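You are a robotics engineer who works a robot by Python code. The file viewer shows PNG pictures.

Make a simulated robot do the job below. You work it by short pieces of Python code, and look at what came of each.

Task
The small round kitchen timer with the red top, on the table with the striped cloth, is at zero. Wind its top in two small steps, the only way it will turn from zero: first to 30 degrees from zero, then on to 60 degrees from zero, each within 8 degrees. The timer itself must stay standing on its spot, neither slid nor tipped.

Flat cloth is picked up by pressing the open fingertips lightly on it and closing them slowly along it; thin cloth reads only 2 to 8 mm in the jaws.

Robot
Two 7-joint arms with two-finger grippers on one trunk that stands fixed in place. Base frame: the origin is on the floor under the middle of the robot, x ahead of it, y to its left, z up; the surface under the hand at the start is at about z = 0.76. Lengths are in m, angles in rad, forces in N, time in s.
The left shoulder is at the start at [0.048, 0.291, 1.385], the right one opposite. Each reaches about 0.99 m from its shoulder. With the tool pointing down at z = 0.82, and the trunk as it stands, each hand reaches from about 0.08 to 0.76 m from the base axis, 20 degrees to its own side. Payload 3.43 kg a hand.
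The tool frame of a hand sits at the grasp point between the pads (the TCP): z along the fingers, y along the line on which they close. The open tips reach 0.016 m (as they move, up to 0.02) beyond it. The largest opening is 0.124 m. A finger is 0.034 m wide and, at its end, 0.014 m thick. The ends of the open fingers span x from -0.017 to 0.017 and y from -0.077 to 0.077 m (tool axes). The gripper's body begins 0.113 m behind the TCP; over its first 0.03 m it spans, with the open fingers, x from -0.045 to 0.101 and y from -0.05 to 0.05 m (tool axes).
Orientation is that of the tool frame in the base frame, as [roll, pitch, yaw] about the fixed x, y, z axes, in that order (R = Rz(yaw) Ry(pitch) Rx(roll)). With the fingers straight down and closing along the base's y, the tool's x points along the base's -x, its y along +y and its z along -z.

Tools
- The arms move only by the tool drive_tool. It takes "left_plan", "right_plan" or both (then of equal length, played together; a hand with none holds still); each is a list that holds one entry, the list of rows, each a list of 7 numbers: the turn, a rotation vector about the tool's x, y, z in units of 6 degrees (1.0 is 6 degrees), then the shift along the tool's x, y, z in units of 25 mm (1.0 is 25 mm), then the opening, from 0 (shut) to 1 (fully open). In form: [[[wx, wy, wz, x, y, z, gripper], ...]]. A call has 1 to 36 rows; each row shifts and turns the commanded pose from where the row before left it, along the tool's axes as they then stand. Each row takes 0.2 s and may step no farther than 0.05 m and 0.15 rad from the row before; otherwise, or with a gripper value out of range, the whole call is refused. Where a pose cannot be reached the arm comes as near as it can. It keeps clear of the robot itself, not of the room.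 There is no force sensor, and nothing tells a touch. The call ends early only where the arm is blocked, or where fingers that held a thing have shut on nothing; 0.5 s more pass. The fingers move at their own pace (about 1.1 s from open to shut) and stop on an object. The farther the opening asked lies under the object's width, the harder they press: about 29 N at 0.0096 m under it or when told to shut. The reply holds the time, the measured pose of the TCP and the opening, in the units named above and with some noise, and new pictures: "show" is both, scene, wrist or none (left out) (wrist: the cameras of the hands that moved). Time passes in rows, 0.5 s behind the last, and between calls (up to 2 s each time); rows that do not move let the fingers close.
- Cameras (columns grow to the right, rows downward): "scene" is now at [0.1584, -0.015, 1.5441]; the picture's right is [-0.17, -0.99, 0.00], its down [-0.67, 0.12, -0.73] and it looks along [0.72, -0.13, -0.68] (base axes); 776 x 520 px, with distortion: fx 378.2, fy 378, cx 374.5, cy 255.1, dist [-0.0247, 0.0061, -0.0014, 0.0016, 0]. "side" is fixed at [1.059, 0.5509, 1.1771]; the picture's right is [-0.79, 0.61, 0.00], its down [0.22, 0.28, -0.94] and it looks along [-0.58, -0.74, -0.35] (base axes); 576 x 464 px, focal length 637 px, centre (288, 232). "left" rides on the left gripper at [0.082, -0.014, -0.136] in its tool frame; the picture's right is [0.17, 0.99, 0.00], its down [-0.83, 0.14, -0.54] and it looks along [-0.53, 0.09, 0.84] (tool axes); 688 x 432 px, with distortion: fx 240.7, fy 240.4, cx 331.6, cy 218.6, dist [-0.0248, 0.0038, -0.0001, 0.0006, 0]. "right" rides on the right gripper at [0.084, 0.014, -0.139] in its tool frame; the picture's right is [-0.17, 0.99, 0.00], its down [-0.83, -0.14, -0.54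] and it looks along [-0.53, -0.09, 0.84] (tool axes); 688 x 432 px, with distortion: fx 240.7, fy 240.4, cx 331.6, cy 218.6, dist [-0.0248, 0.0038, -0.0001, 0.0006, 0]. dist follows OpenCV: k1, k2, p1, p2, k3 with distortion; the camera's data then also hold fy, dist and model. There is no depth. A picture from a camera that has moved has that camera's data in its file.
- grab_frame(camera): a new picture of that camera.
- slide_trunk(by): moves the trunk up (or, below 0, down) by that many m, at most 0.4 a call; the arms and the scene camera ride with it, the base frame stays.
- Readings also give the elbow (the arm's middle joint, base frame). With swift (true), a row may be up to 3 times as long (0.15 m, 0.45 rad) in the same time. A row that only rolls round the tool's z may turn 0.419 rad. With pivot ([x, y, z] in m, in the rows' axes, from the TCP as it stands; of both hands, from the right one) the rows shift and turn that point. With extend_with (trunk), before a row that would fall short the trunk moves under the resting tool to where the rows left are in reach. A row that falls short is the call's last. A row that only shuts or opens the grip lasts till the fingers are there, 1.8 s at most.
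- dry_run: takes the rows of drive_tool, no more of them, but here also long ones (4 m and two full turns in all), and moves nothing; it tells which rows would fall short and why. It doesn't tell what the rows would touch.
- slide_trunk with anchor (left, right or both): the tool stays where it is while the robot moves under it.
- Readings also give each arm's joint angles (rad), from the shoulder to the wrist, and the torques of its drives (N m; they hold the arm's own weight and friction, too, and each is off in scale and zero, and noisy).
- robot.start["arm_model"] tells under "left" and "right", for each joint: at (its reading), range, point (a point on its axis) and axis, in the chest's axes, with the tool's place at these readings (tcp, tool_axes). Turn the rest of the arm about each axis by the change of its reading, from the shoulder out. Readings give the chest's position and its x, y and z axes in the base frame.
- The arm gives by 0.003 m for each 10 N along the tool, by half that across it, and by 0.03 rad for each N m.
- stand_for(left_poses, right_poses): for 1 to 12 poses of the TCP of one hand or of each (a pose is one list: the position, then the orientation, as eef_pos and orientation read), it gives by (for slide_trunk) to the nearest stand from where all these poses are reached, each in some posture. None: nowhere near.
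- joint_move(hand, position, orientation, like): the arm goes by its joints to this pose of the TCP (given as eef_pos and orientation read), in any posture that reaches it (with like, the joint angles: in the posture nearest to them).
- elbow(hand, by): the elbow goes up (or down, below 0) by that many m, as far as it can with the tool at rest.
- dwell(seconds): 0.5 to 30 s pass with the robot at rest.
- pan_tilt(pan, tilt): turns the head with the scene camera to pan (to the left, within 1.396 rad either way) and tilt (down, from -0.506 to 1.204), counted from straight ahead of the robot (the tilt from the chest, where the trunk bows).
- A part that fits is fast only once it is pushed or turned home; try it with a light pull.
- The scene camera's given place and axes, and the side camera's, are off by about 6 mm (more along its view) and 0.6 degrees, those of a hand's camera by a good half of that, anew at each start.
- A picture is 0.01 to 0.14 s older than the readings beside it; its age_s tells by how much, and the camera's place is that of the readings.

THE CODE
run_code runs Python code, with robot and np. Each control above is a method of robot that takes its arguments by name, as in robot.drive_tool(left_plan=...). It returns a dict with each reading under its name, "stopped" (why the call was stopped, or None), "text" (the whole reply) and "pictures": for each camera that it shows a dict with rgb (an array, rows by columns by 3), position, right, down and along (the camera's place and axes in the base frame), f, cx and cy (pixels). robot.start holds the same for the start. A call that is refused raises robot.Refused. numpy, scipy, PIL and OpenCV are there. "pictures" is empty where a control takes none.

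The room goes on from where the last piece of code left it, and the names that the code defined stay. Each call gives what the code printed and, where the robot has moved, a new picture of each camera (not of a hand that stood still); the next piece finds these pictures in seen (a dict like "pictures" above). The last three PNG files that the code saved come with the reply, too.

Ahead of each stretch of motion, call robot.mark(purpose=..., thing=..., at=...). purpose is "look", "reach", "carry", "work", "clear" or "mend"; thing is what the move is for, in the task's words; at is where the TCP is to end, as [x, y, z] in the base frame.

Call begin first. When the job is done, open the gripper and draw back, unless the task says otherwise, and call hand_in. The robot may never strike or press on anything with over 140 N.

Request:
begin()

```text
The code runs in /workdir/runs/start0.
time_s: 0.0
left_eef_pos: [0.6587, 0.2652, 0.9437]
left_orientation: [-3.141, 0.0, -3.141]
left_width: 0.1241
left_joint angles: [0.991, -0.023, -0.049, 1.229, 0.04, -1.901, 0.014]
left_joint torques: [34.01, -0.29, -0.29, 14.85, -0.09, 0.17, -0.39]
left_elbow: [0.3079, 0.2826, 1.1028]
right_eef_pos: [0.6221, -0.3395, 0.952]
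right_orientation: [3.142, 0.0, -3.141]
right_width: 0.124
right_joint angles: [1.838, 0.559, -1.854, 1.206, -1.265, 0.068, 2.236]
right_joint torques: [19.27, -0.58, 11.6, 1.89, -0.24, 0.0, 0.55]
right_elbow: [0.3907, -0.4703, 1.3581]
trunk travel left (down, up): [-0.532, 0.059]
chest position: [0.0285, -0.0007, 1.3906]
chest axes: [[0.9492, 0.0, -0.3145], [0.0, 1.0, 0.0], [0.3145, 0.0, 0.9492]]
head pan, tilt: [-0.173, 0.75]
at 0 s; pictures: scene, right, left, side
```

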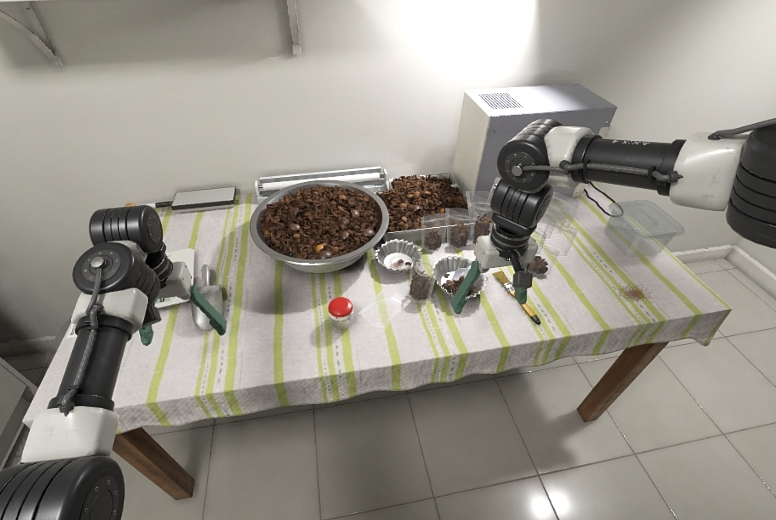

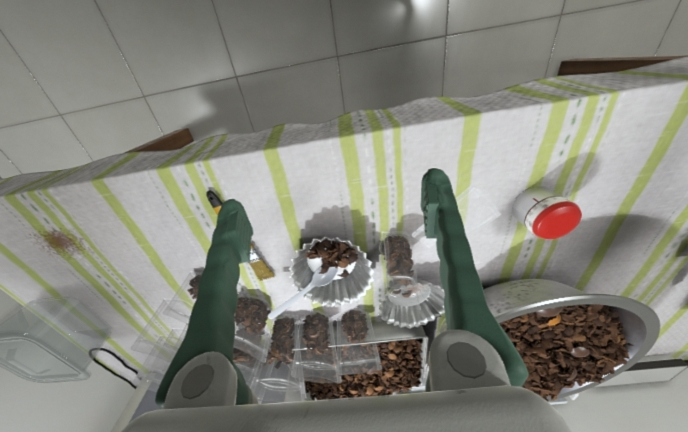

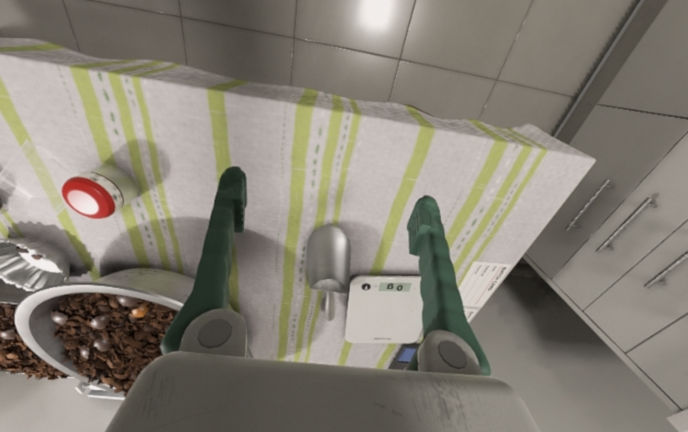

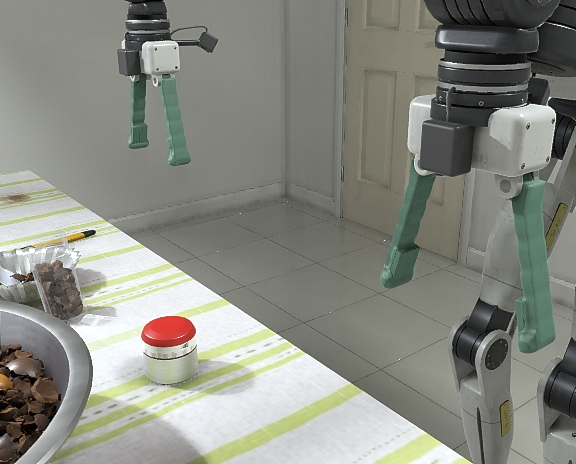

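```python
from PIL import Image
import cv2, os
S=robot.start
print(S.keys())
P=S['pictures']
for k,p in P.items():
    print(k,{a:(b if a!='rgb' else b.shape) for a,b in p.items()})
def crop(p,cx,cy,r,s,name):
    im=Image.fromarray(p['rgb']).crop((cx-r,cy-r,cx+r,cy+r)).resize((2*r*s,2*r*s),Image.BICUBIC); im.save(name)
crop(P['side'],170,350,50,9,'a.png')
crop(P['right'],548,211,45,10,'b.png')
crop(P['left'],98,191,45,10,'c.png')
print(S['arm_model'])
print(os.listdir('.'))
```

```text
dict_keys(['stopped', 'text', 'time_s', 'left_eef_pos', 'left_orientation', 'left_width', 'left_joint angles', 'left_joint torques', 'left_elbow', 'right_eef_pos', 'right_orientation', 'right_width', 'right_joint angles', 'right_joint torques', 'right_elbow', 'trunk travel left (down, up)', 'chest position', 'chest axes', 'head pan, tilt', 'pictures', 'arm_model'])
scene {'position': array([ 0.1584, -0.015 ,  1.5441]), 'right': array([-0.1715, -0.9852,  0.    ]), 'down': array([-0.6718,  0.117 , -0.7314]), 'along': array([ 0.7206, -0.1254, -0.6819]), 'f': 378.2, 'cx': 374.5, 'cy': 255.1, 'fy': 378.0, 'dist': array([-0.0247,  0.0061, -0.0014,  0.0016,  0.    ]), 'model': 'radial', 'age_s': 0.119, 'rgb': (520, 776, 3)}
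right {'position': array([ 0.538 , -0.3269,  1.0932]), 'right': array([1.654e-01, 9.862e-01, 3.000e-04]), 'down': array([ 0.8312, -0.1396,  0.5381]), 'along': array([ 0.5307, -0.0888, -0.8429]), 'f': 240.7, 'cx': 331.6, 'cy': 218.6, 'fy': 240.4, 'dist': array([-0.0248,  0.0038, -0.0001,  0.0006,  0.    ]), 'model': 'radial', 'age_s': 0.12, 'rgb': (432, 688, 3)}
left {'position': array([0.5771, 0.2513, 1.0791]), 'right': array([-1.661e-01,  9.861e-01,  7.000e-04]), 'down': array([0.8305, 0.1396, 0.5393]), 'along': array([ 0.5316,  0.0901, -0.8421]), 'f': 240.7, 'cx': 331.6, 'cy': 218.6, 'fy': 240.4, 'dist': array([-0.0248,  0.0038, -0.0001,  0.0006,  0.    ]), 'model': 'radial', 'age_s': 0.132, 'rgb': (432, 688, 3)}
side {'position': array([1.059 , 0.5509, 1.1771]), 'right': array([-0.7888,  0.6146,  0.    ]), 'down': array([ 0.2163,  0.2776, -0.936 ]), 'along': array([-0.5753, -0.7384, -0.3519]), 'f': 637.4, 'cx': 288.0, 'cy': 232.0, 'age_s': 0.112, 'rgb': (464, 576, 3)}
{'left': {'at': [0.9917, -0.02199, -0.04835, 1.22836, 0.03962, -1.90066, 0.01396], 'range': [[-1.15192, 2.96706], [-0.40143, 2.56563], [-2.56563, 2.56563], [0.03491, 2.51327], [-1.46608, 1.46608], [-2.00713, 2.00713], [-3.00197, 3.00197]], 'point': [[0.02, 0.216, 0.0], [0.02, 0.291, 0.0], [0.1166, 0.2884, -0.0632], [0.3595, 0.281, -0.1837], [0.5975, 0.2663, -0.0431], [0.6614, 0.2652, 0.0055], [0.6787, 0.2652, -0.0467]], 'axis': [[0.0, -1.0, 0.0], [0.5472, 0.0, 0.837], [-0.8368, 0.022, 0.5471], [-0.0448, -0.9986, -0.0284], [-0.605, 0.0045, 0.7962], [-0.0133, -0.9999, -0.0044], [-0.3146, 0.0, 0.9492]], 'slides': [False, False, False, False, False, False, False], 'tcp': [0.7385, 0.2652, -0.2271], 'tool_axes': [[-0.9492, 0.0001, -0.3146], [0.0, 1.0, 0.0001], [0.3146, 0.0, -0.9492]]}, 'right': {'at': [1.83853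, 0.55851, -1.85371, 1.20637, -1.26484, 0.06824, 2.23594], 'range': [[-1.15192, 2.96706], [-0.40143, 2.56563], [-2.56563, 2.56563], [0.03491, 2.51327], [-1.46608, 1.46608], [-2.00713, 2.00713], [-3.00197, 3.00197]], 'point': [[0.02, -0.2161, 0.0], [0.02, -0.291, 0.0], [0.1144, -0.3521, 0.0259], [0.3528, -0.4687, 0.082], [0.5961, -0.3367, 0.0777], [0.6244, -0.3409, 0.0028], [0.6417, -0.3409, -0.0495]], 'axis': [[0.0, -1.0, 0.0], [0.2646, 0.0, -0.9644], [0.8179, -0.5299, 0.2244], [-0.1115, 0.2367, 0.9652], [0.5629, -0.7853, 0.2576], [0.7473, 0.6168, 0.2472], [0.3139, 0.0002, -0.9495]], 'slides': [False, False, False, False, False, False, False], 'tcp': [0.7013, -0.3409, -0.2299], 'tool_axes': [[-0.9495, 0.0005, -0.3139], [0.0004, 1.0, 0.0004], [0.3139, 0.0002, -0.9495]]}}
['now.json', '.link', '.new', 'a.png', '.mark', 'c.png', '.shown', 'printed.txt', 'pics', 'b.png']
at 0 s; pictures: a.png, b.png, c.png
```

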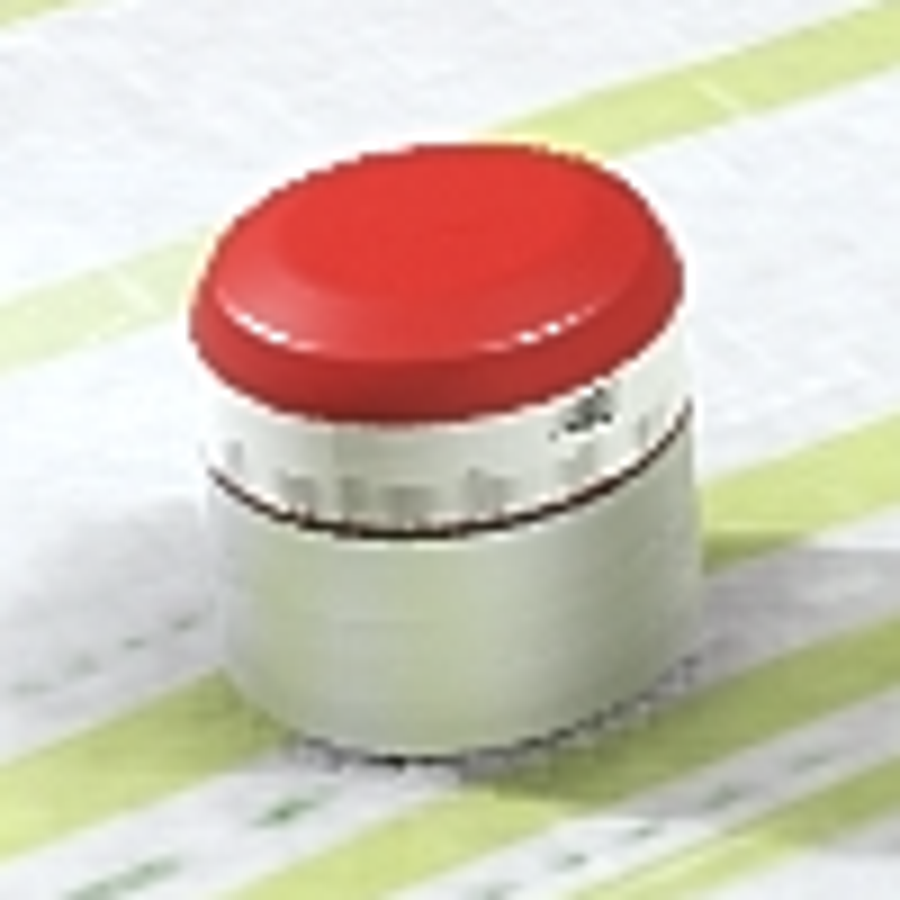

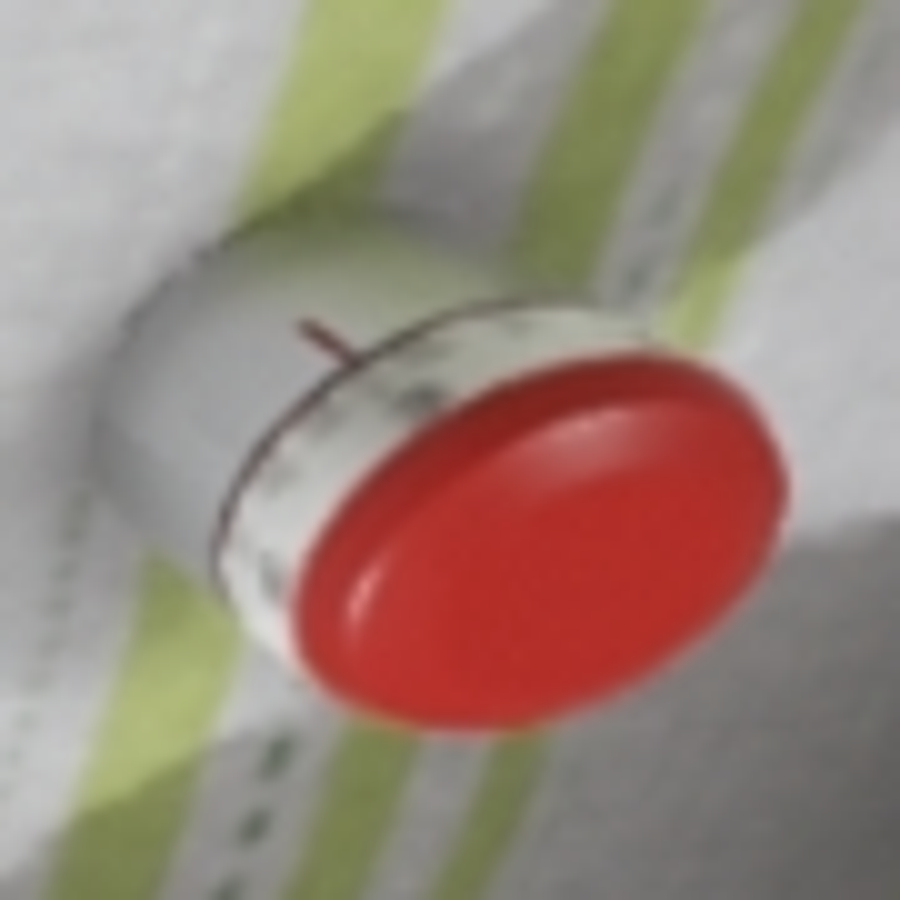

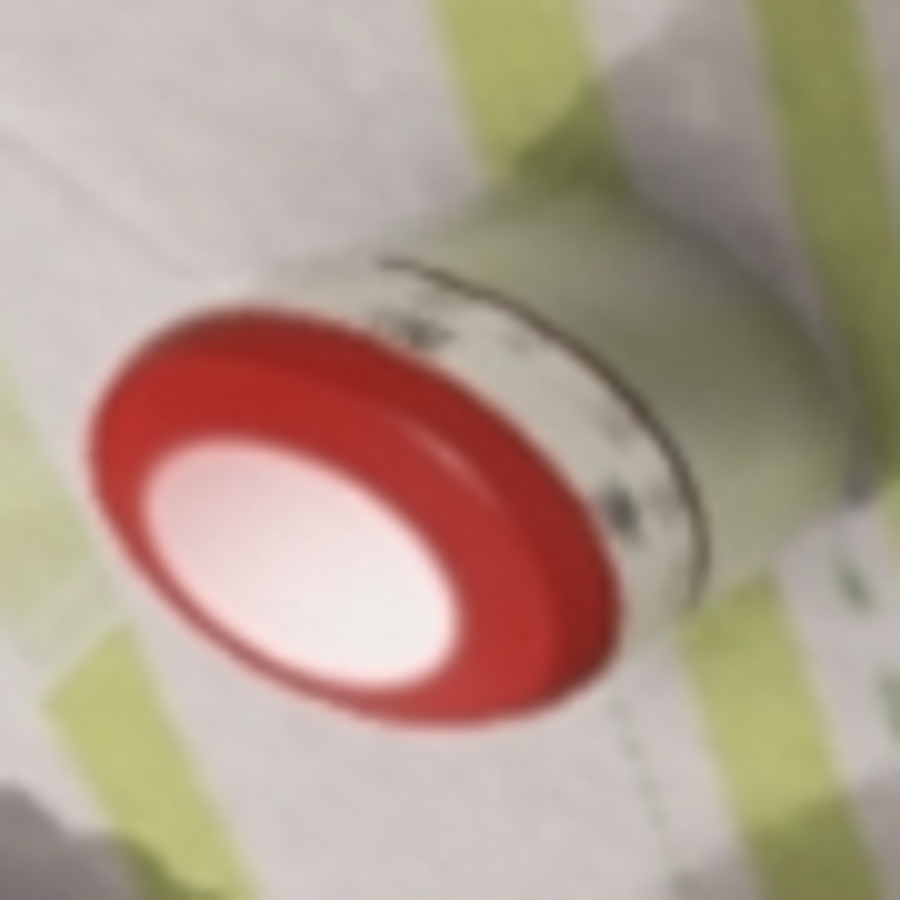

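```python
from scipy.spatial.transform import Rotation as Rot
from scipy.optimize import least_squares
def K(p): return np.array([[p['f'],0,p['cx']],[0,p.get('fy',p['f']),p['cy']],[0,0,1.]])
def D(p): return np.array(p.get('dist',np.zeros(5)),float)
def RC(p):
    M=np.array([p['right'],p['down'],p['along']],float); u,s,v=np.linalg.svd(M); return u@v
def proj(p,X):
    X=np.atleast_2d(X); Xc=(X-p['position'])@RC(p).T
    return cv2.projectPoints(Xc,np.zeros(3),np.zeros(3),K(p),D(p))[0][:,0]
def ray(p,uv):
    n=cv2.undistortPoints(np.array(uv,float).reshape(-1,1,2),K(p),D(p))[:,0]
    d=np.c_[n,np.ones(len(n))]@RC(p); return d/np.linalg.norm(d,axis=1)[:,None]
def onz(p,uv,z):
    d=ray(p,uv); return p['position']+d*((z-p['position'][2])/d[:,2])[:,None]
def tri(obs):
    A=np.zeros((3,3));b=np.zeros(3)
    for p,uv in obs:
        d=ray(p,uv)[0];M=np.eye(3)-np.outer(d,d);A+=M;b+=M@p['position']
    return np.linalg.solve(A,b)
def avg(cam,n=6):
    fs=[robot.grab_frame(camera=cam) for i in range(n)]
    p=dict(fs[-1]['pictures'][cam]); p['rgb']=np.mean([f['pictures'][cam]['rgb'] for f in fs],0).round().astype(np.uint8); return p
A0={c:avg(c) for c in ['scene','side','left','right']}
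obs=[(A0['side'],(120+445/9,300+225/9)),(A0['left'],(53+30.2,146+56.3)),(A0['right'],(503+56.5,166+58.5)),(A0['scene'],(340.5,306))]
X=tri(obs);print(X)
for p,uv in obs: print(proj(p,X)-uv, onz(p,uv,X[2]))
crop(A0['scene'],341,312,30,15,'a.png')
crop(A0['right'],548,211,40,12,'b.png')
Image.fromarray(A0['scene']['rgb']).crop((180,160,580,440)).resize((1200,840),Image.BICUBIC).save('c.png')
```

```text
[ 0.76993727 -0.03845676  0.81647065]
[[1.11568014 4.51835575]] [[ 0.7658982  -0.04870926  0.81647065]]
[[-2.24609767 -0.98910814]] [[ 0.77099657 -0.03610018  0.81647065]]
[[ 2.66702235 -3.33807462]] [[ 0.77534592 -0.04030349  0.81647065]]
[[ 1.15703706 -3.25643887]] [[ 0.76006361 -0.03449873  0.81647065]]
at 0 s; pictures: a.png, b.png, c.png
```

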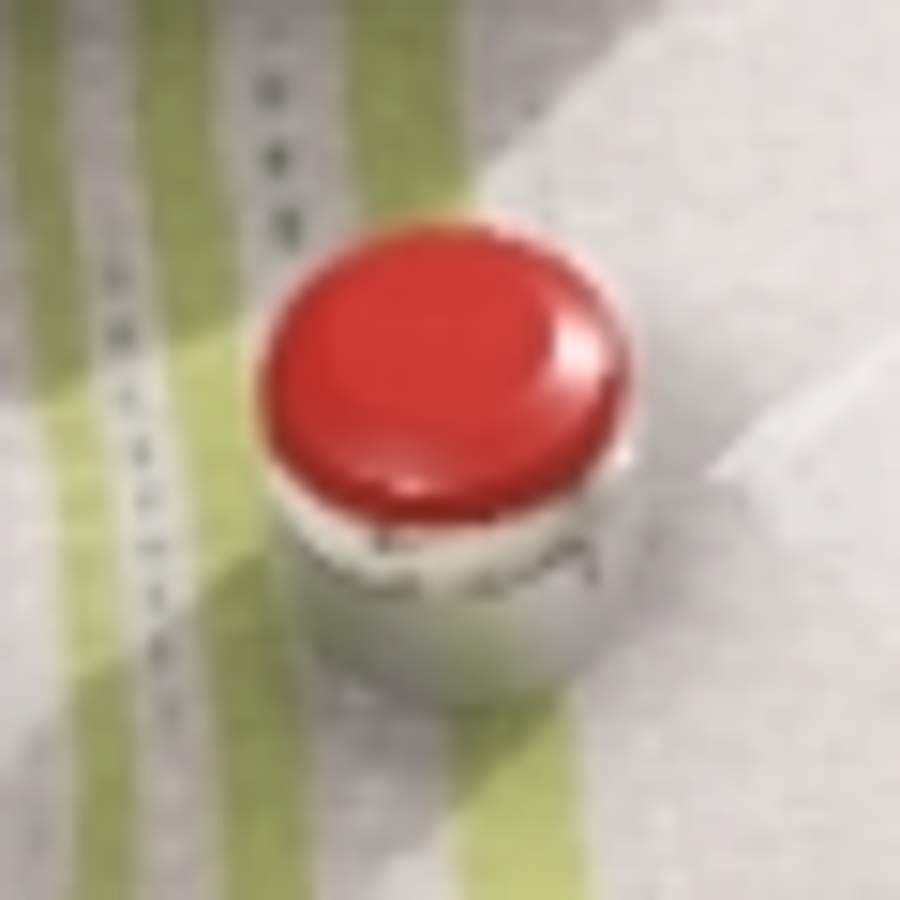

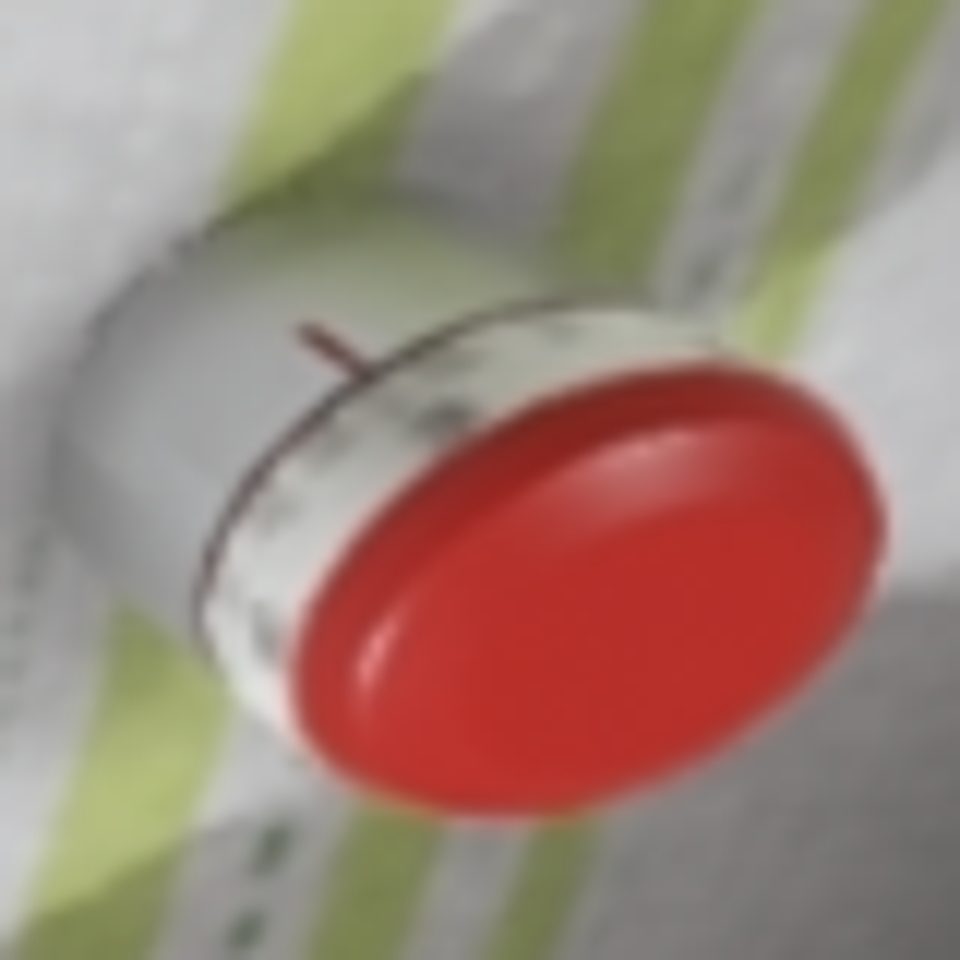

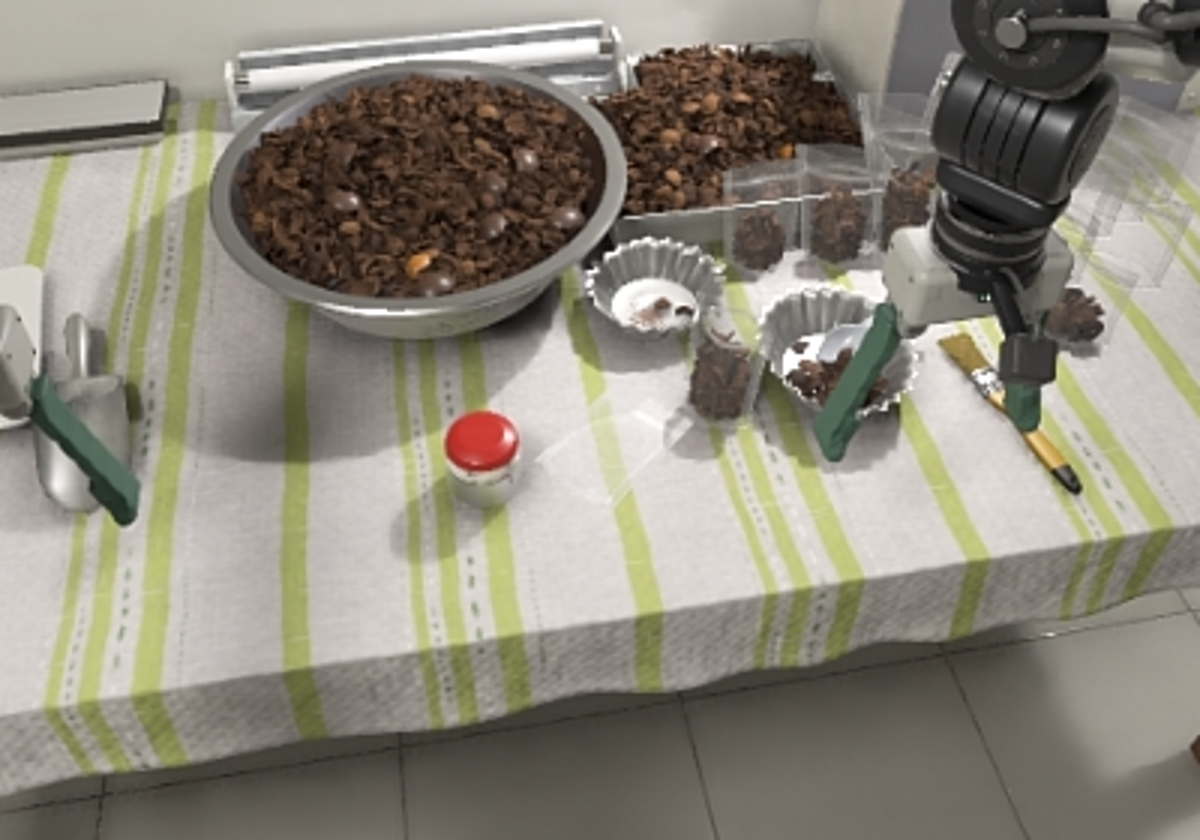

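```python
def circ(c,r,z,n=360):
    t=np.linspace(0,2*np.pi,n,endpoint=False); return np.c_[c[0]+r*np.cos(t),c[1]+r*np.sin(t),np.full(n,z)]
def px(pts,ox,oy,s): return np.array(pts,float)/s+[ox-0.5,oy-0.5]
E={'side':dict(seam=px([(210,472),(260,508),(330,528),(410,535),(500,522),(590,495),(650,462),(690,415)],120,300,9),
               red=px([(192,330),(215,372),(270,408),(340,423),(420,424),(500,413),(600,378),(660,335),(683,285)],120,300,9),
               bot=px([(290,738),(350,755),(410,760),(520,745),(600,718),(680,675)],120,300,9)),
   'right':dict(seam=px([(218,570),(232,505),(275,435),(355,368),(430,325),(500,303),(560,303)],503,166,10),
               red=px([(295,630),(315,550),(370,470),(450,410),(540,368),(630,350),(700,365)],503,166,10),
               bot=px([(95,420),(115,350),(170,275),(235,230)],503,166,10)),
   'left':dict(seam=px([(385,263),(470,285),(560,335),(640,410),(690,490),(703,560)],53,146,10),
               red=px([(200,315),(270,308),(380,338),(480,402),(570,495),(615,580),(618,640)],53,146,10),
               bot=px([(860,480),(850,380),(790,300),(700,225)],53,146,10),
               top=px([(143,510),(180,452),(240,438),(330,463),(420,535),(460,620),(430,672),(370,690),(270,660),(180,590)],53,146,10))}
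def dist_curve(C,q):
    d=np.linalg.norm(C[None]-q[:,None],axis=2); i=d.argmin(1)
    t=C[(i+1)%len(C)]-C[i-1]; t/=np.linalg.norm(t,axis=1)[:,None]; v=q-C[i]
    return t[:,0]*v[:,1]-t[:,1]*v[:,0]
def res(v):
    c=v[:2]; r=v[2]; zs=dict(bot=v[3],seam=v[4],red=v[5],top=v[6]); out=[]
    for j,k in enumerate(E):
        off=v[8+2*j:10+2*j]
        for n,q in E[k].items():
            out+=list(dist_curve(proj(A0[k],circ(c,v[7] if n=='top' else r,zs[n]))+off,q)/0.4)
        out+=list(off/(8 if k=='side' else 2.5))
    return out
f=least_squares(res,[.77,-.038,.03,.76,.79,.805,.82,.02]+[0]*6,x_scale=[.001]*8+[1]*6);print(f.x.round(4),f.cost)
fit0=f.x
def unwrap(p,c,r,z0,z1,off=(0,0),sc=4):
    a=np.radians(np.arange(0,360,1/sc)); h=int((z1-z0)/(r*np.radians(1/sc)))
    z=np.linspace(z1,z0,h); aa,zz=np.meshgrid(a,z)
    X=np.c_[c[0]+r*np.cos(aa.ravel()),c[1]+r*np.sin(aa.ravel()),zz.ravel()]
    uv=(proj(p,X)+off).reshape(h,-1,2).astype(np.float32)
    im=cv2.remap(p['rgb'],uv[...,0],uv[...,1],cv2.INTER_CUBIC)
    vis=((p['position'][0]-X[:,0])*np.cos(aa.ravel())+(p['position'][1]-X[:,1])*np.sin(aa.ravel())>0).reshape(h,-1)
    im[~vis]=0
    for d in range(0,360,30):
        cv2.line(im,(d*sc,0),(d*sc,8),(0,255,255),1); cv2.putText(im,str(d),(d*sc+2,18),0,0.45,(0,255,255),1)
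    return im
Image.fromarray(np.vstack([unwrap(A0[k],fit0[:2],fit0[2],fit0[4]-.015,fit0[5]+.008,fit0[8+2*j:10+2*j]) for j,k in enumerate(E)])).save('a.png')
def ori(yaw): return [np.pi,0,np.pi+np.radians(yaw)]
for h in ['left','right']:
  for ys in [(60,30,0),(30,0,-30),(0,-30,-60)]:
    r=robot.stand_for(**{h+'_poses':[[.77,-.038,z]+ori(y) for y in ys for z in (.81,.90)]}); print(h,ys,r['text'][:300])
```

```text
[ 0.774  -0.0373  0.0311  0.7582  0.791   0.8067  0.8165  0.0183 -0.0756
 -6.3258 -1.7118 -0.0995 -0.376  -2.1005] 25.96276765798473
left (60, 30, 0) by: None
left (30, 0, -30) by: None
left (0, -30, -60) by: None
right (60, 30, 0) by: None
right (30, 0, -30) by: None
right (0, -30, -60) by: None
at 0 s; pictures: scene, side, a.png
```

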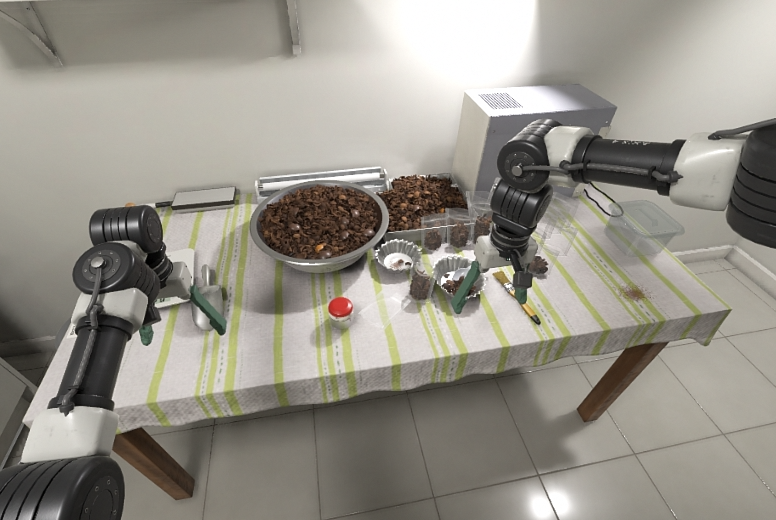

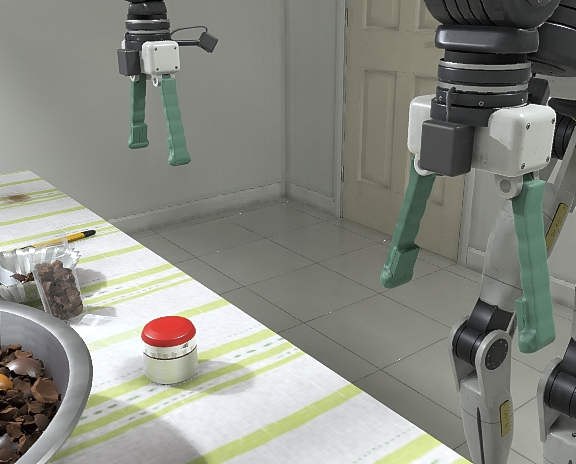

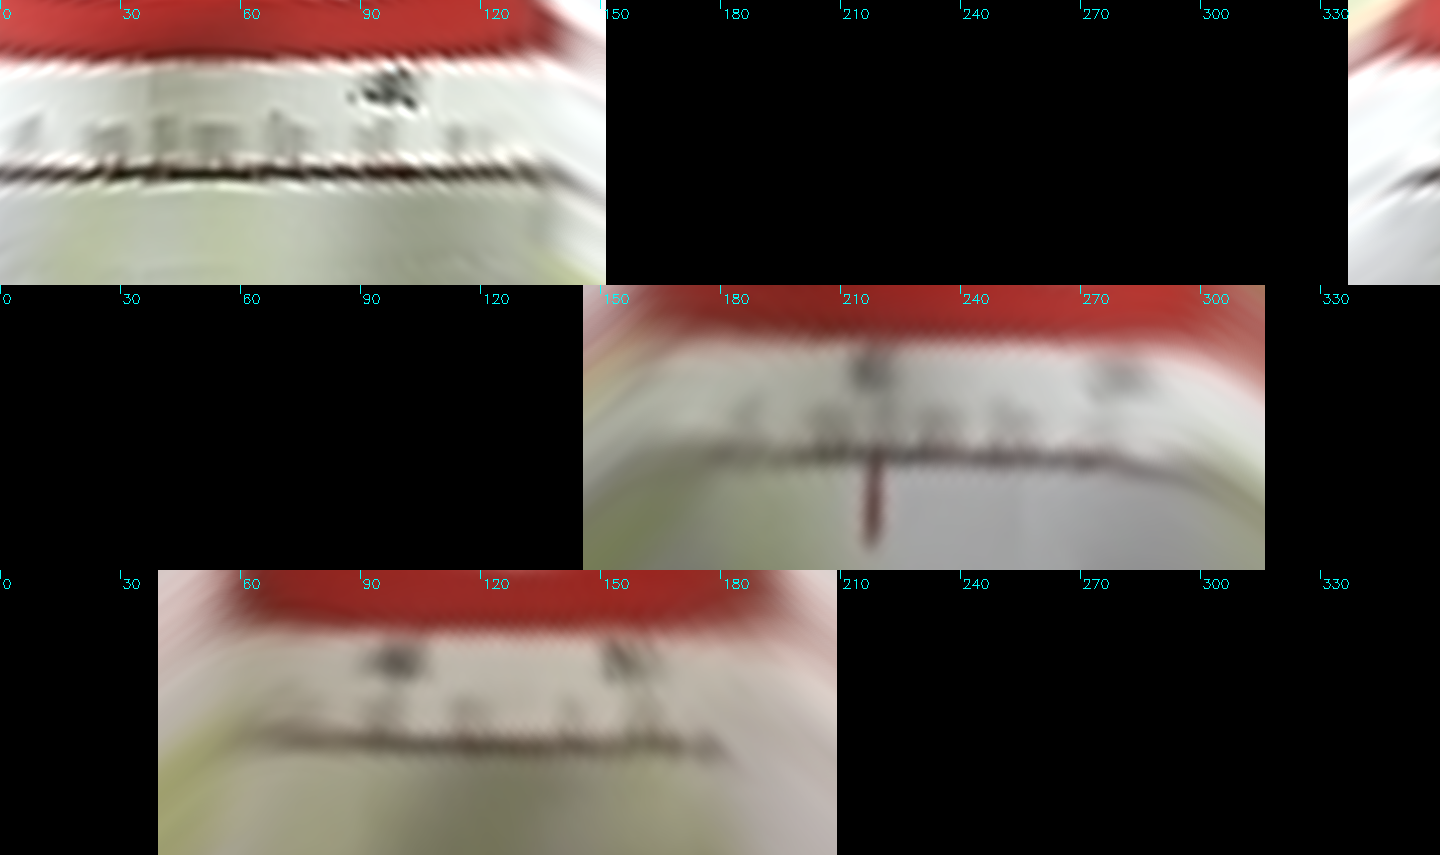

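```python
C=fit0[:2].copy()
R0=np.diag([-1.,1,-1])
def Rz(d): return Rot.from_euler('z',d,degrees=True).as_matrix()
def Rl(az,tilt): # lean: fingers point toward azimuth az
    return Rot.from_rotvec(np.radians(tilt)*np.array([np.sin(np.radians(az)),-np.cos(np.radians(az)),0])).as_matrix()
def pose(p,R): return list(map(float,p))+list(Rot.from_matrix(R).as_euler('xyz'))
print(Rl(0,10)@R0)
for h,az in [('left',-24),('right',19)]:
  for t in (0,3,6,10,15):
    for z in (.81,.85):
      r=robot.stand_for(**{h+'_poses':[pose([*C,z],Rl(az,t)@Rz(az)@R0)]}); print(h,t,z,r['text'][:300])
AM=S['arm_model']
def fk(h,q,cp,ca,full=False):
    m=AM[h]; R=np.eye(3); t=np.zeros(3); pts=[]; axs=[]
    for i in range(7):
        a=np.array(m['axis'][i]);a/=np.linalg.norm(a);p=np.array(m['point'][i])
        pts.append(R@p+t); axs.append(R@a)
        Ri=Rot.from_rotvec(a*(q[i]-m['at'][i])).as_matrix()
        t=t+R@(p-Ri@p); R=R@Ri
    Rc=np.array(ca).T
    pos=Rc@(R@np.array(m['tcp'])+t)+cp; Rt=Rc@R@np.array(m['tool_axes']).T
    if full: return pos,Rt,np.array(pts)@Rc.T+cp,np.array(axs)@Rc.T
    return pos,Rt
for h in ['left','right']:
    o=fk(h,S[h+'_joint angles'],np.array(S['chest position']),S['chest axes'],True)
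    for x in o: print(np.round(x,3))
```

```text
[[-0.98480775  0.          0.17364818]
 [ 0.          1.          0.        ]
 [-0.17364818  0.         -0.98480775]]
left 0 0.81 by: None
left 0 0.85 by: None
left 3 0.81 by: None
left 3 0.85 by: None
left 6 0.81 by: None
left 6 0.85 by: None
left 10 0.81 by: None
left 10 0.85 by: None
left 15 0.81 by: -0.2
left 15 0.85 by: -0.2
right 0 0.81 by: None
right 0 0.85 by: None
right 3 0.81 by: None
right 3 0.85 by: None
right 6 0.81 by: None
right 6 0.85 by: -0.2
right 10 0.81 by: -0.4
right 10 0.85 by: -0.4
right 15 0.81 by: -0.4
right 15 0.85 by: -0.4
[0.658 0.264 0.943]
[[-1.     0.001 -0.   ]
 [ 0.001  1.    -0.001]
 [ 0.    -0.    -1.   ]]
[[0.047 0.215 1.384]
 [0.047 0.29  1.384]
 [0.119 0.288 1.294]
 [0.312 0.28  1.103]
 [0.582 0.265 1.162]
 [0.658 0.264 1.188]
 [0.658 0.264 1.133]]
[[ 0.    -1.     0.   ]
 [ 0.783  0.     0.622]
 [-0.622  0.023  0.783]
 [-0.053 -0.999 -0.012]
 [-0.324  0.005  0.946]
 [-0.015 -1.     0.001]
 [ 0.     0.001  1.   ]]
[ 0.622 -0.342  0.951]
[[-1.     0.001 -0.001]
 [ 0.001  1.    -0.   ]
 [ 0.001 -0.    -1.   ]]
[[ 0.047 -0.217  1.384]
 [ 0.047 -0.292  1.384]
 [ 0.145 -0.353  1.379]
 [ 0.389 -0.47   1.357]
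 [ 0.619 -0.338  1.277]
 [ 0.622 -0.342  1.197]
 [ 0.622 -0.342  1.141]]
[[ 0.    -1.     0.   ]
 [-0.053  0.    -0.999]
 [ 0.847 -0.53  -0.045]
 [ 0.198  0.237  0.951]
 [ 0.615 -0.786  0.067]
 [ 0.788  0.616 -0.001]
 [-0.001 -0.    -1.   ]]
at 0 s; pictures: scene, side
```

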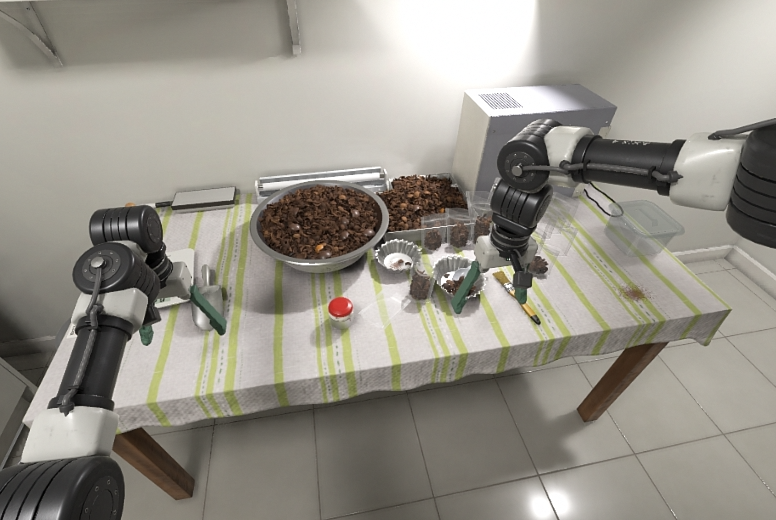

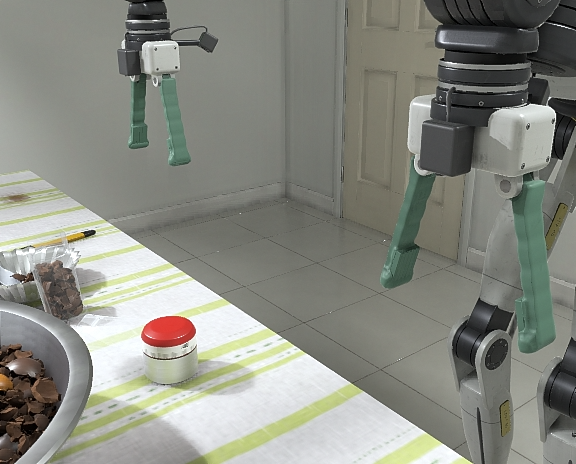

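```python
Image.fromarray(A0['side']['rgb']).crop((360,130,576,370)).resize((864,960),Image.BICUBIC).save('a.png')
Image.fromarray(A0['side']['rgb']).crop((100,10,240,180)).resize((840,1020),Image.BICUBIC).save('b.png')
# bowl rim
rimE={'scene':px([(212,190),(250,270),(340,308),(430,312),(540,282),(610,225),(626,175),(560,85),(430,60),(290,95)],180,160,3),
      'left':np.array([(16,315),(40,290),(100,283),(160,294),(30,350)],float),'side':np.array([(20,305),(70,328),(92,370),(82,415),(55,460)],float),
      'right':np.array([(530,301),(600,294),(650,308),(659,330),(630,365)],float)}
f=least_squares(lambda v:np.concatenate([dist_curve(proj(A0[k],circ(v[:2],v[2],v[3])),q) for k,q in rimE.items()]),[1,0,.17,.85],x_scale=.01);print('bowl',f.x,f.cost)
print('bag top',tri([(A0['scene'],(422,268)),(A0['side'],(50,255)),(A0['right'],(400,283))]))
def ik(h,p,R,q0,cp,ca):
    lo,hi=np.array(AM[h]['range']).T
    def r(q):
        a,b=fk(h,q,cp,ca); return np.r_[(a-p)*100,Rot.from_matrix(b@R.T).as_rotvec()*30,(q-q0)*0.1]
    s=least_squares(r,np.clip(q0,lo+.051,hi-.051),bounds=(lo+.05,hi-.05)); return s.x,np.abs(s.fun[:6]).max()
for by in (-.15,-.2):
  for t in (20,25,30):
    cp=np.array(S['chest position'])+[0,0,by]; q=np.array(S['right_joint angles'])
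    q,e=ik('right',np.array(S['right_eef_pos']),R0,q,cp,S['chest axes'])
    for az in (45,15,-15):
        q,e=ik('right',np.r_[C,.812],Rl(az,t)@Rz(az)@R0,q,cp,S['chest axes']); print(by,t,az,q.round(2),round(e,3))
  print('left',ik('left',np.array(S['left_eef_pos']),R0,np.array(S['left_joint angles']),cp,S['chest axes']))
for t in (20,25,30,35):
    print(t,robot.stand_for(right_poses=[pose([*C,.812],Rl(az,t)@Rz(az)@R0) for az in (45,15,-15)])['text'])
```

```text
bowl [ 1.0838785  -0.01453354  0.20238074  0.85495861] 56.793626029065294
bag top [ 0.8268129  -0.26517027  0.84466276]
-0.15 20 45 [ 1.83 -0.18 -2.41  0.48 -0.62  0.6   1.91] 0.003
-0.15 20 15 [ 1.81 -0.24 -2.28  0.44 -0.84  0.36  2.29] 0.0
-0.15 20 -15 [ 1.81 -0.35 -2.52  0.41 -0.87  0.43  2.93] 0.796
-0.15 25 45 [ 1.83 -0.05 -2.15  0.65 -0.67  0.36  1.77] 0.001
-0.15 25 15 [ 1.81 -0.1  -2.04  0.68 -0.85  0.04  2.23] 0.0
-0.15 25 -15 [ 1.64 -0.32 -1.16  0.12 -0.89 -0.7   1.89] 0.005
-0.15 30 45 [ 1.81  0.06 -2.05  0.81 -0.62  0.21  1.74] 0.001
-0.15 30 15 [ 1.79 -0.   -1.95  0.85 -0.8  -0.15  2.22] 0.0
-0.15 30 -15 [ 1.71 -0.28 -1.86  0.38 -1.02 -0.28  2.53] 0.001
left (array([ 1.20443494e+00, -3.17893608e-02, -2.56301381e-02,  1.15624324e+00,
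       -8.05170206e-04, -1.95713000e+00,  4.15473646e-02]), np.float64(5.809579170467972))
-0.2 20 45 [ 1.93 -0.13 -2.32  0.6  -0.71  0.56  1.88] 0.002
-0.2 20 15 [ 1.92 -0.18 -2.2   0.58 -0.91  0.32  2.29] 0.0
-0.2 20 -15 [ 1.91 -0.35 -2.52  0.46 -0.91  0.49  2.95] 0.431
-0.2 25 45 [ 1.93 -0.01 -2.15  0.77 -0.71  0.36  1.82] 0.001
-0.2 25 15 [ 1.92 -0.07 -2.05  0.79 -0.89  0.07  2.29] 0.0
-0.2 25 -15 [ 1.75 -0.34 -1.4   0.13 -1.09 -0.5   2.14] 0.006
-0.2 30 45 [ 1.92  0.09 -2.07  0.91 -0.64  0.23  1.81] 0.001
-0.2 30 15 [ 1.9   0.02 -1.98  0.95 -0.84 -0.1   2.31] 0.0
-0.2 30 -15 [ 1.84 -0.24 -1.93  0.56 -1.1  -0.2   2.68] 0.0
left (array([ 1.80424085,  0.05444801,  0.37988782,  0.08491   , -1.41608   ,
       -1.95713   ,  1.34135484]), np.float64(5.090988836280285))
20 by: -0.4
25 by: -0.3
30 by: -0.3
35 by: -0.3
at 0 s; pictures: scene, side, a.png, b.png
```

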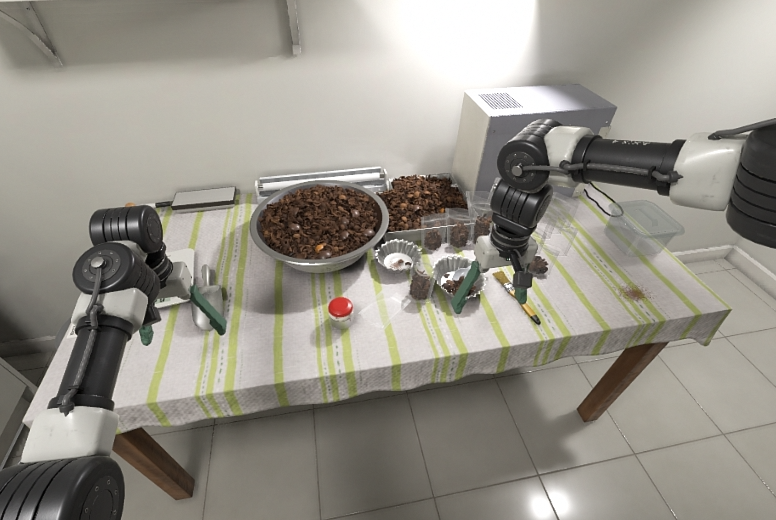

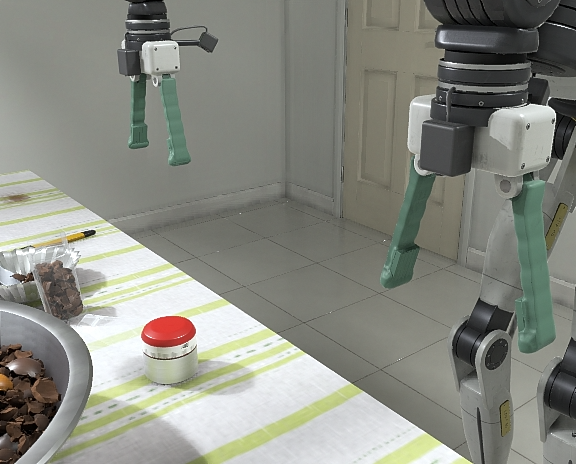

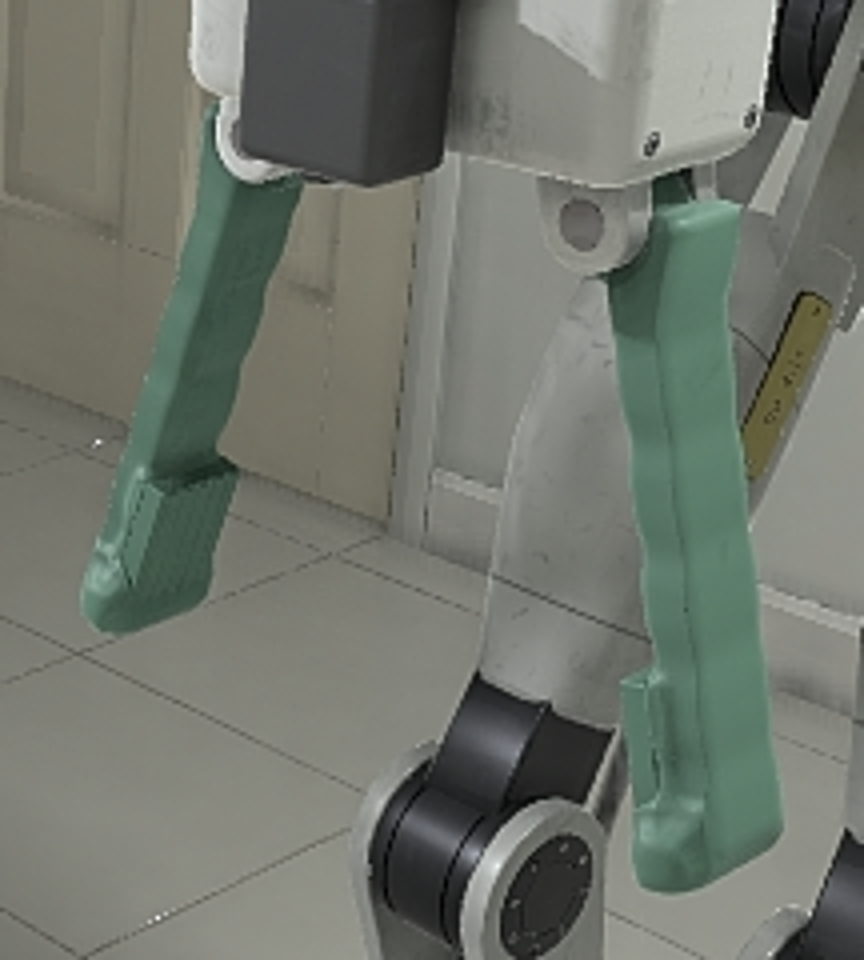

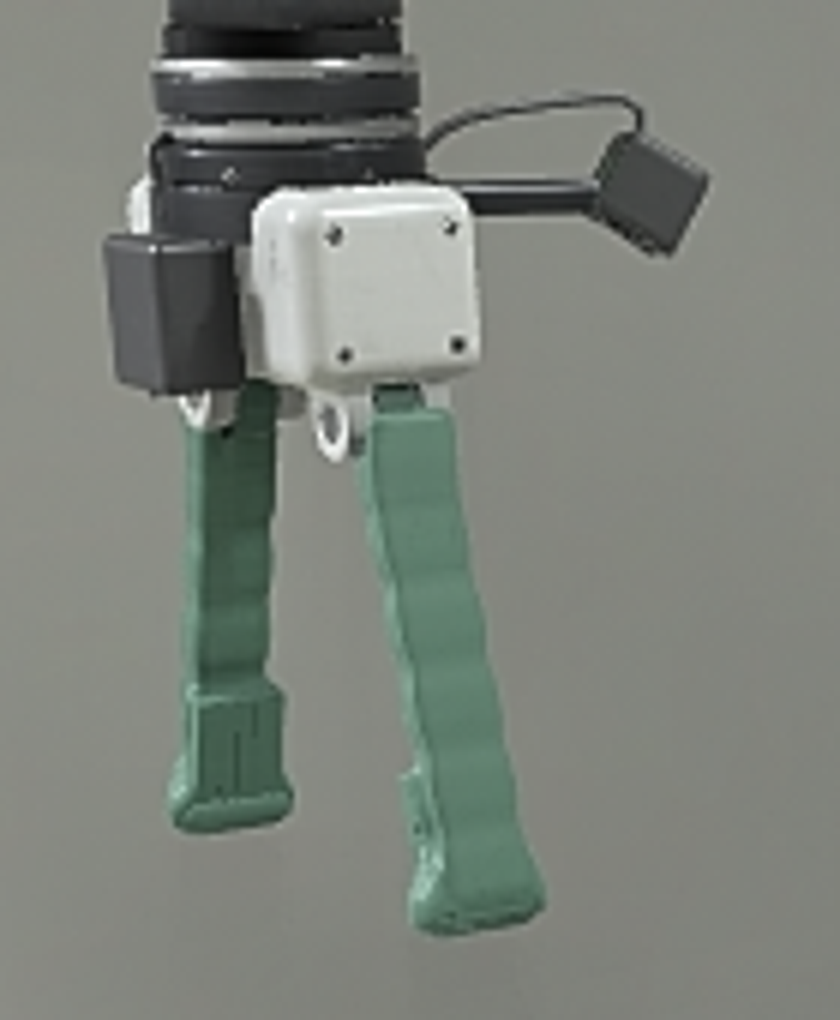

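```python
for by in (-.10,-.13):
  for t in (25,30,35):
    cp=np.array(S['chest position'])+[0,0,by]; q=np.array(S['right_joint angles'])
    q,e=ik('right',np.array(S['right_eef_pos']),R0,q,cp,S['chest axes'])
    q,e=ik('right',np.r_[C-[.05,.05],.85],Rl(50,t)@Rz(50)@R0,q,cp,S['chest axes']); q0=q
    for az in (75,65,55,35,15,5,-5):
        q,e=ik('right',np.r_[C,.817],Rl(az,t)@Rz(az)@R0,q0,cp,S['chest axes']); print(by,t,az,q.round(2),round(e,3))
for t in (20,25,30,35,40):
  print(t,[(a0,robot.stand_for(right_poses=[pose([*C,.817],Rl(az,t)@Rz(az)@R0) for az in (a0,a0-30,a0-60)])['text']) for a0 in (55,60,65,70)])
```

```text
-0.1 25 75 [ 1.66 -0.18 -2.52  0.22 -0.34  0.89  1.51] 1.145
-0.1 25 65 [ 1.65 -0.19 -2.52  0.22 -0.37  0.82  1.66] 0.323
-0.1 25 55 [ 1.71 -0.15 -2.38  0.37 -0.49  0.63  1.71] 0.003
-0.1 25 35 [ 1.7  -0.1  -2.01  0.5  -0.75  0.2   1.76] 0.001
-0.1 25 15 [ 1.67 -0.15 -1.89  0.48 -0.85 -0.04  2.01] 0.001
-0.1 25 5 [ 1.65 -0.23 -1.88  0.33 -0.9  -0.08  2.13] 0.002
-0.1 25 -5 [ 1.57 -0.27 -1.2   0.18 -0.82 -0.61  1.72] 0.004
-0.1 30 75 [ 1.62 -0.15 -2.52  0.19 -0.2   0.91  1.58] 0.696
-0.1 30 65 [ 1.68 -0.11 -2.39  0.36 -0.34  0.72  1.6 ] 0.004
-0.1 30 55 [ 1.7  -0.03 -2.11  0.53 -0.55  0.43  1.52] 0.001
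-0.1 30 35 [ 1.68  0.03 -1.9   0.72 -0.68  0.03  1.74] 0.0
-0.1 30 15 [ 1.66 -0.02 -1.81  0.72 -0.78 -0.23  2.03] 0.0
-0.1 30 5 [ 1.64 -0.09 -1.76  0.64 -0.84 -0.33  2.16] 0.0
-0.1 30 -5 [ 1.62 -0.18 -1.7   0.49 -0.89 -0.4   2.24] 0.001
-0.1 35 75 [ 1.59 -0.11 -2.52  0.18 -0.04  0.92  1.67] 0.414
-0.1 35 65 [ 1.68 -0.02 -2.2   0.47 -0.38  0.61  1.45] 0.002
-0.1 35 55 [ 1.68  0.06 -2.    0.66 -0.5   0.32  1.47] 0.001
-0.1 35 35 [ 1.66  0.11 -1.86  0.86 -0.58 -0.08  1.72] 0.0
-0.1 35 15 [ 1.63  0.05 -1.77  0.87 -0.69 -0.37  2.01] 0.0
-0.1 35 5 [ 1.61 -0.01 -1.71  0.8  -0.76 -0.49  2.14] 0.0
-0.1 35 -5 [ 1.58 -0.09 -1.65  0.68 -0.83 -0.58  2.24] 0.001
-0.13 25 75 [ 1.7  -0.18 -2.52  0.23 -0.37  0.93  1.51] 0.64
-0.13 25 65 [ 1.76 -0.15 -2.48  0.37 -0.39  0.78  1.67] 0.003
-0.13 25 55 [ 1.78 -0.1  -2.25  0.49 -0.6   0.55  1.63] 0.002
-0.13 25 35 [ 1.77 -0.05 -2.    0.63 -0.77  0.18  1.81] 0.001
-0.13 25 15 [ 1.74 -0.1  -1.91  0.6  -0.88 -0.04  2.09] 0.0
-0.13 25 5 [ 1.73 -0.17 -1.88  0.51 -0.94 -0.1   2.22] 0.001
-0.13 25 -5 [ 1.67 -0.3  -1.63  0.2  -0.99 -0.28  2.09] 0.006
-0.13 30 75 [ 1.67 -0.15 -2.52  0.2  -0.22  0.96  1.59] 0.13
-0.13 30 65 [ 1.76 -0.05 -2.27  0.5  -0.46  0.64  1.51] 0.002
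-0.13 30 55 [ 1.77  0.01 -2.08  0.65 -0.59  0.39  1.54] 0.001
-0.13 30 35 [ 1.75  0.06 -1.92  0.81 -0.7   0.03  1.81] 0.0
-0.13 30 15 [ 1.73 -0.   -1.84  0.8  -0.82 -0.21  2.11] 0.0
-0.13 30 5 [ 1.71 -0.06 -1.81  0.73 -0.89 -0.3   2.25] 0.0
-0.13 30 -5 [ 1.69 -0.15 -1.78  0.59 -0.95 -0.36  2.36] 0.001
-0.13 35 75 [ 1.69 -0.07 -2.41  0.33 -0.19  0.88  1.54] 0.005
-0.13 35 65 [ 1.75  0.04 -2.14  0.6  -0.44  0.55  1.44] 0.001
-0.13 35 55 [ 1.75  0.1  -2.    0.76 -0.52  0.3   1.51] 0.001
-0.13 35 35 [ 1.72  0.14 -1.89  0.94 -0.61 -0.08  1.79] 0.0
-0.13 35 15 [ 1.7   0.07 -1.81  0.94 -0.74 -0.35  2.1 ] 0.0
-0.13 35 5 [ 1.68  0.01 -1.76  0.87 -0.82 -0.46  2.24] 0.0
-0.13 35 -5 [ 1.66 -0.07 -1.72  0.76 -0.9  -0.54  2.37] 0.001
20 [(55, 'by: -0.4'), (60, 'by: -0.4'), (65, 'by: -0.4'), (70, 'by: -0.5')]
25 [(55, 'by: -0.4'), (60, 'by: -0.4'), (65, 'by: -0.4'), (70, 'by: -0.4')]
30 [(55, 'by: -0.4'), (60, 'by: -0.4'), (65, 'by: -0.4'), (70, 'by: -0.4')]
35 [(55, 'by: -0.3'), (60, 'by: -0.3'), (65, 'by: -0.4'), (70, 'by: -0.4')]
40 [(55, 'by: -0.3'), (60, 'by: -0.3'), (65, 'by: -0.4'), (70, 'by: -0.4')]
at 0 s; pictures: scene, side
```

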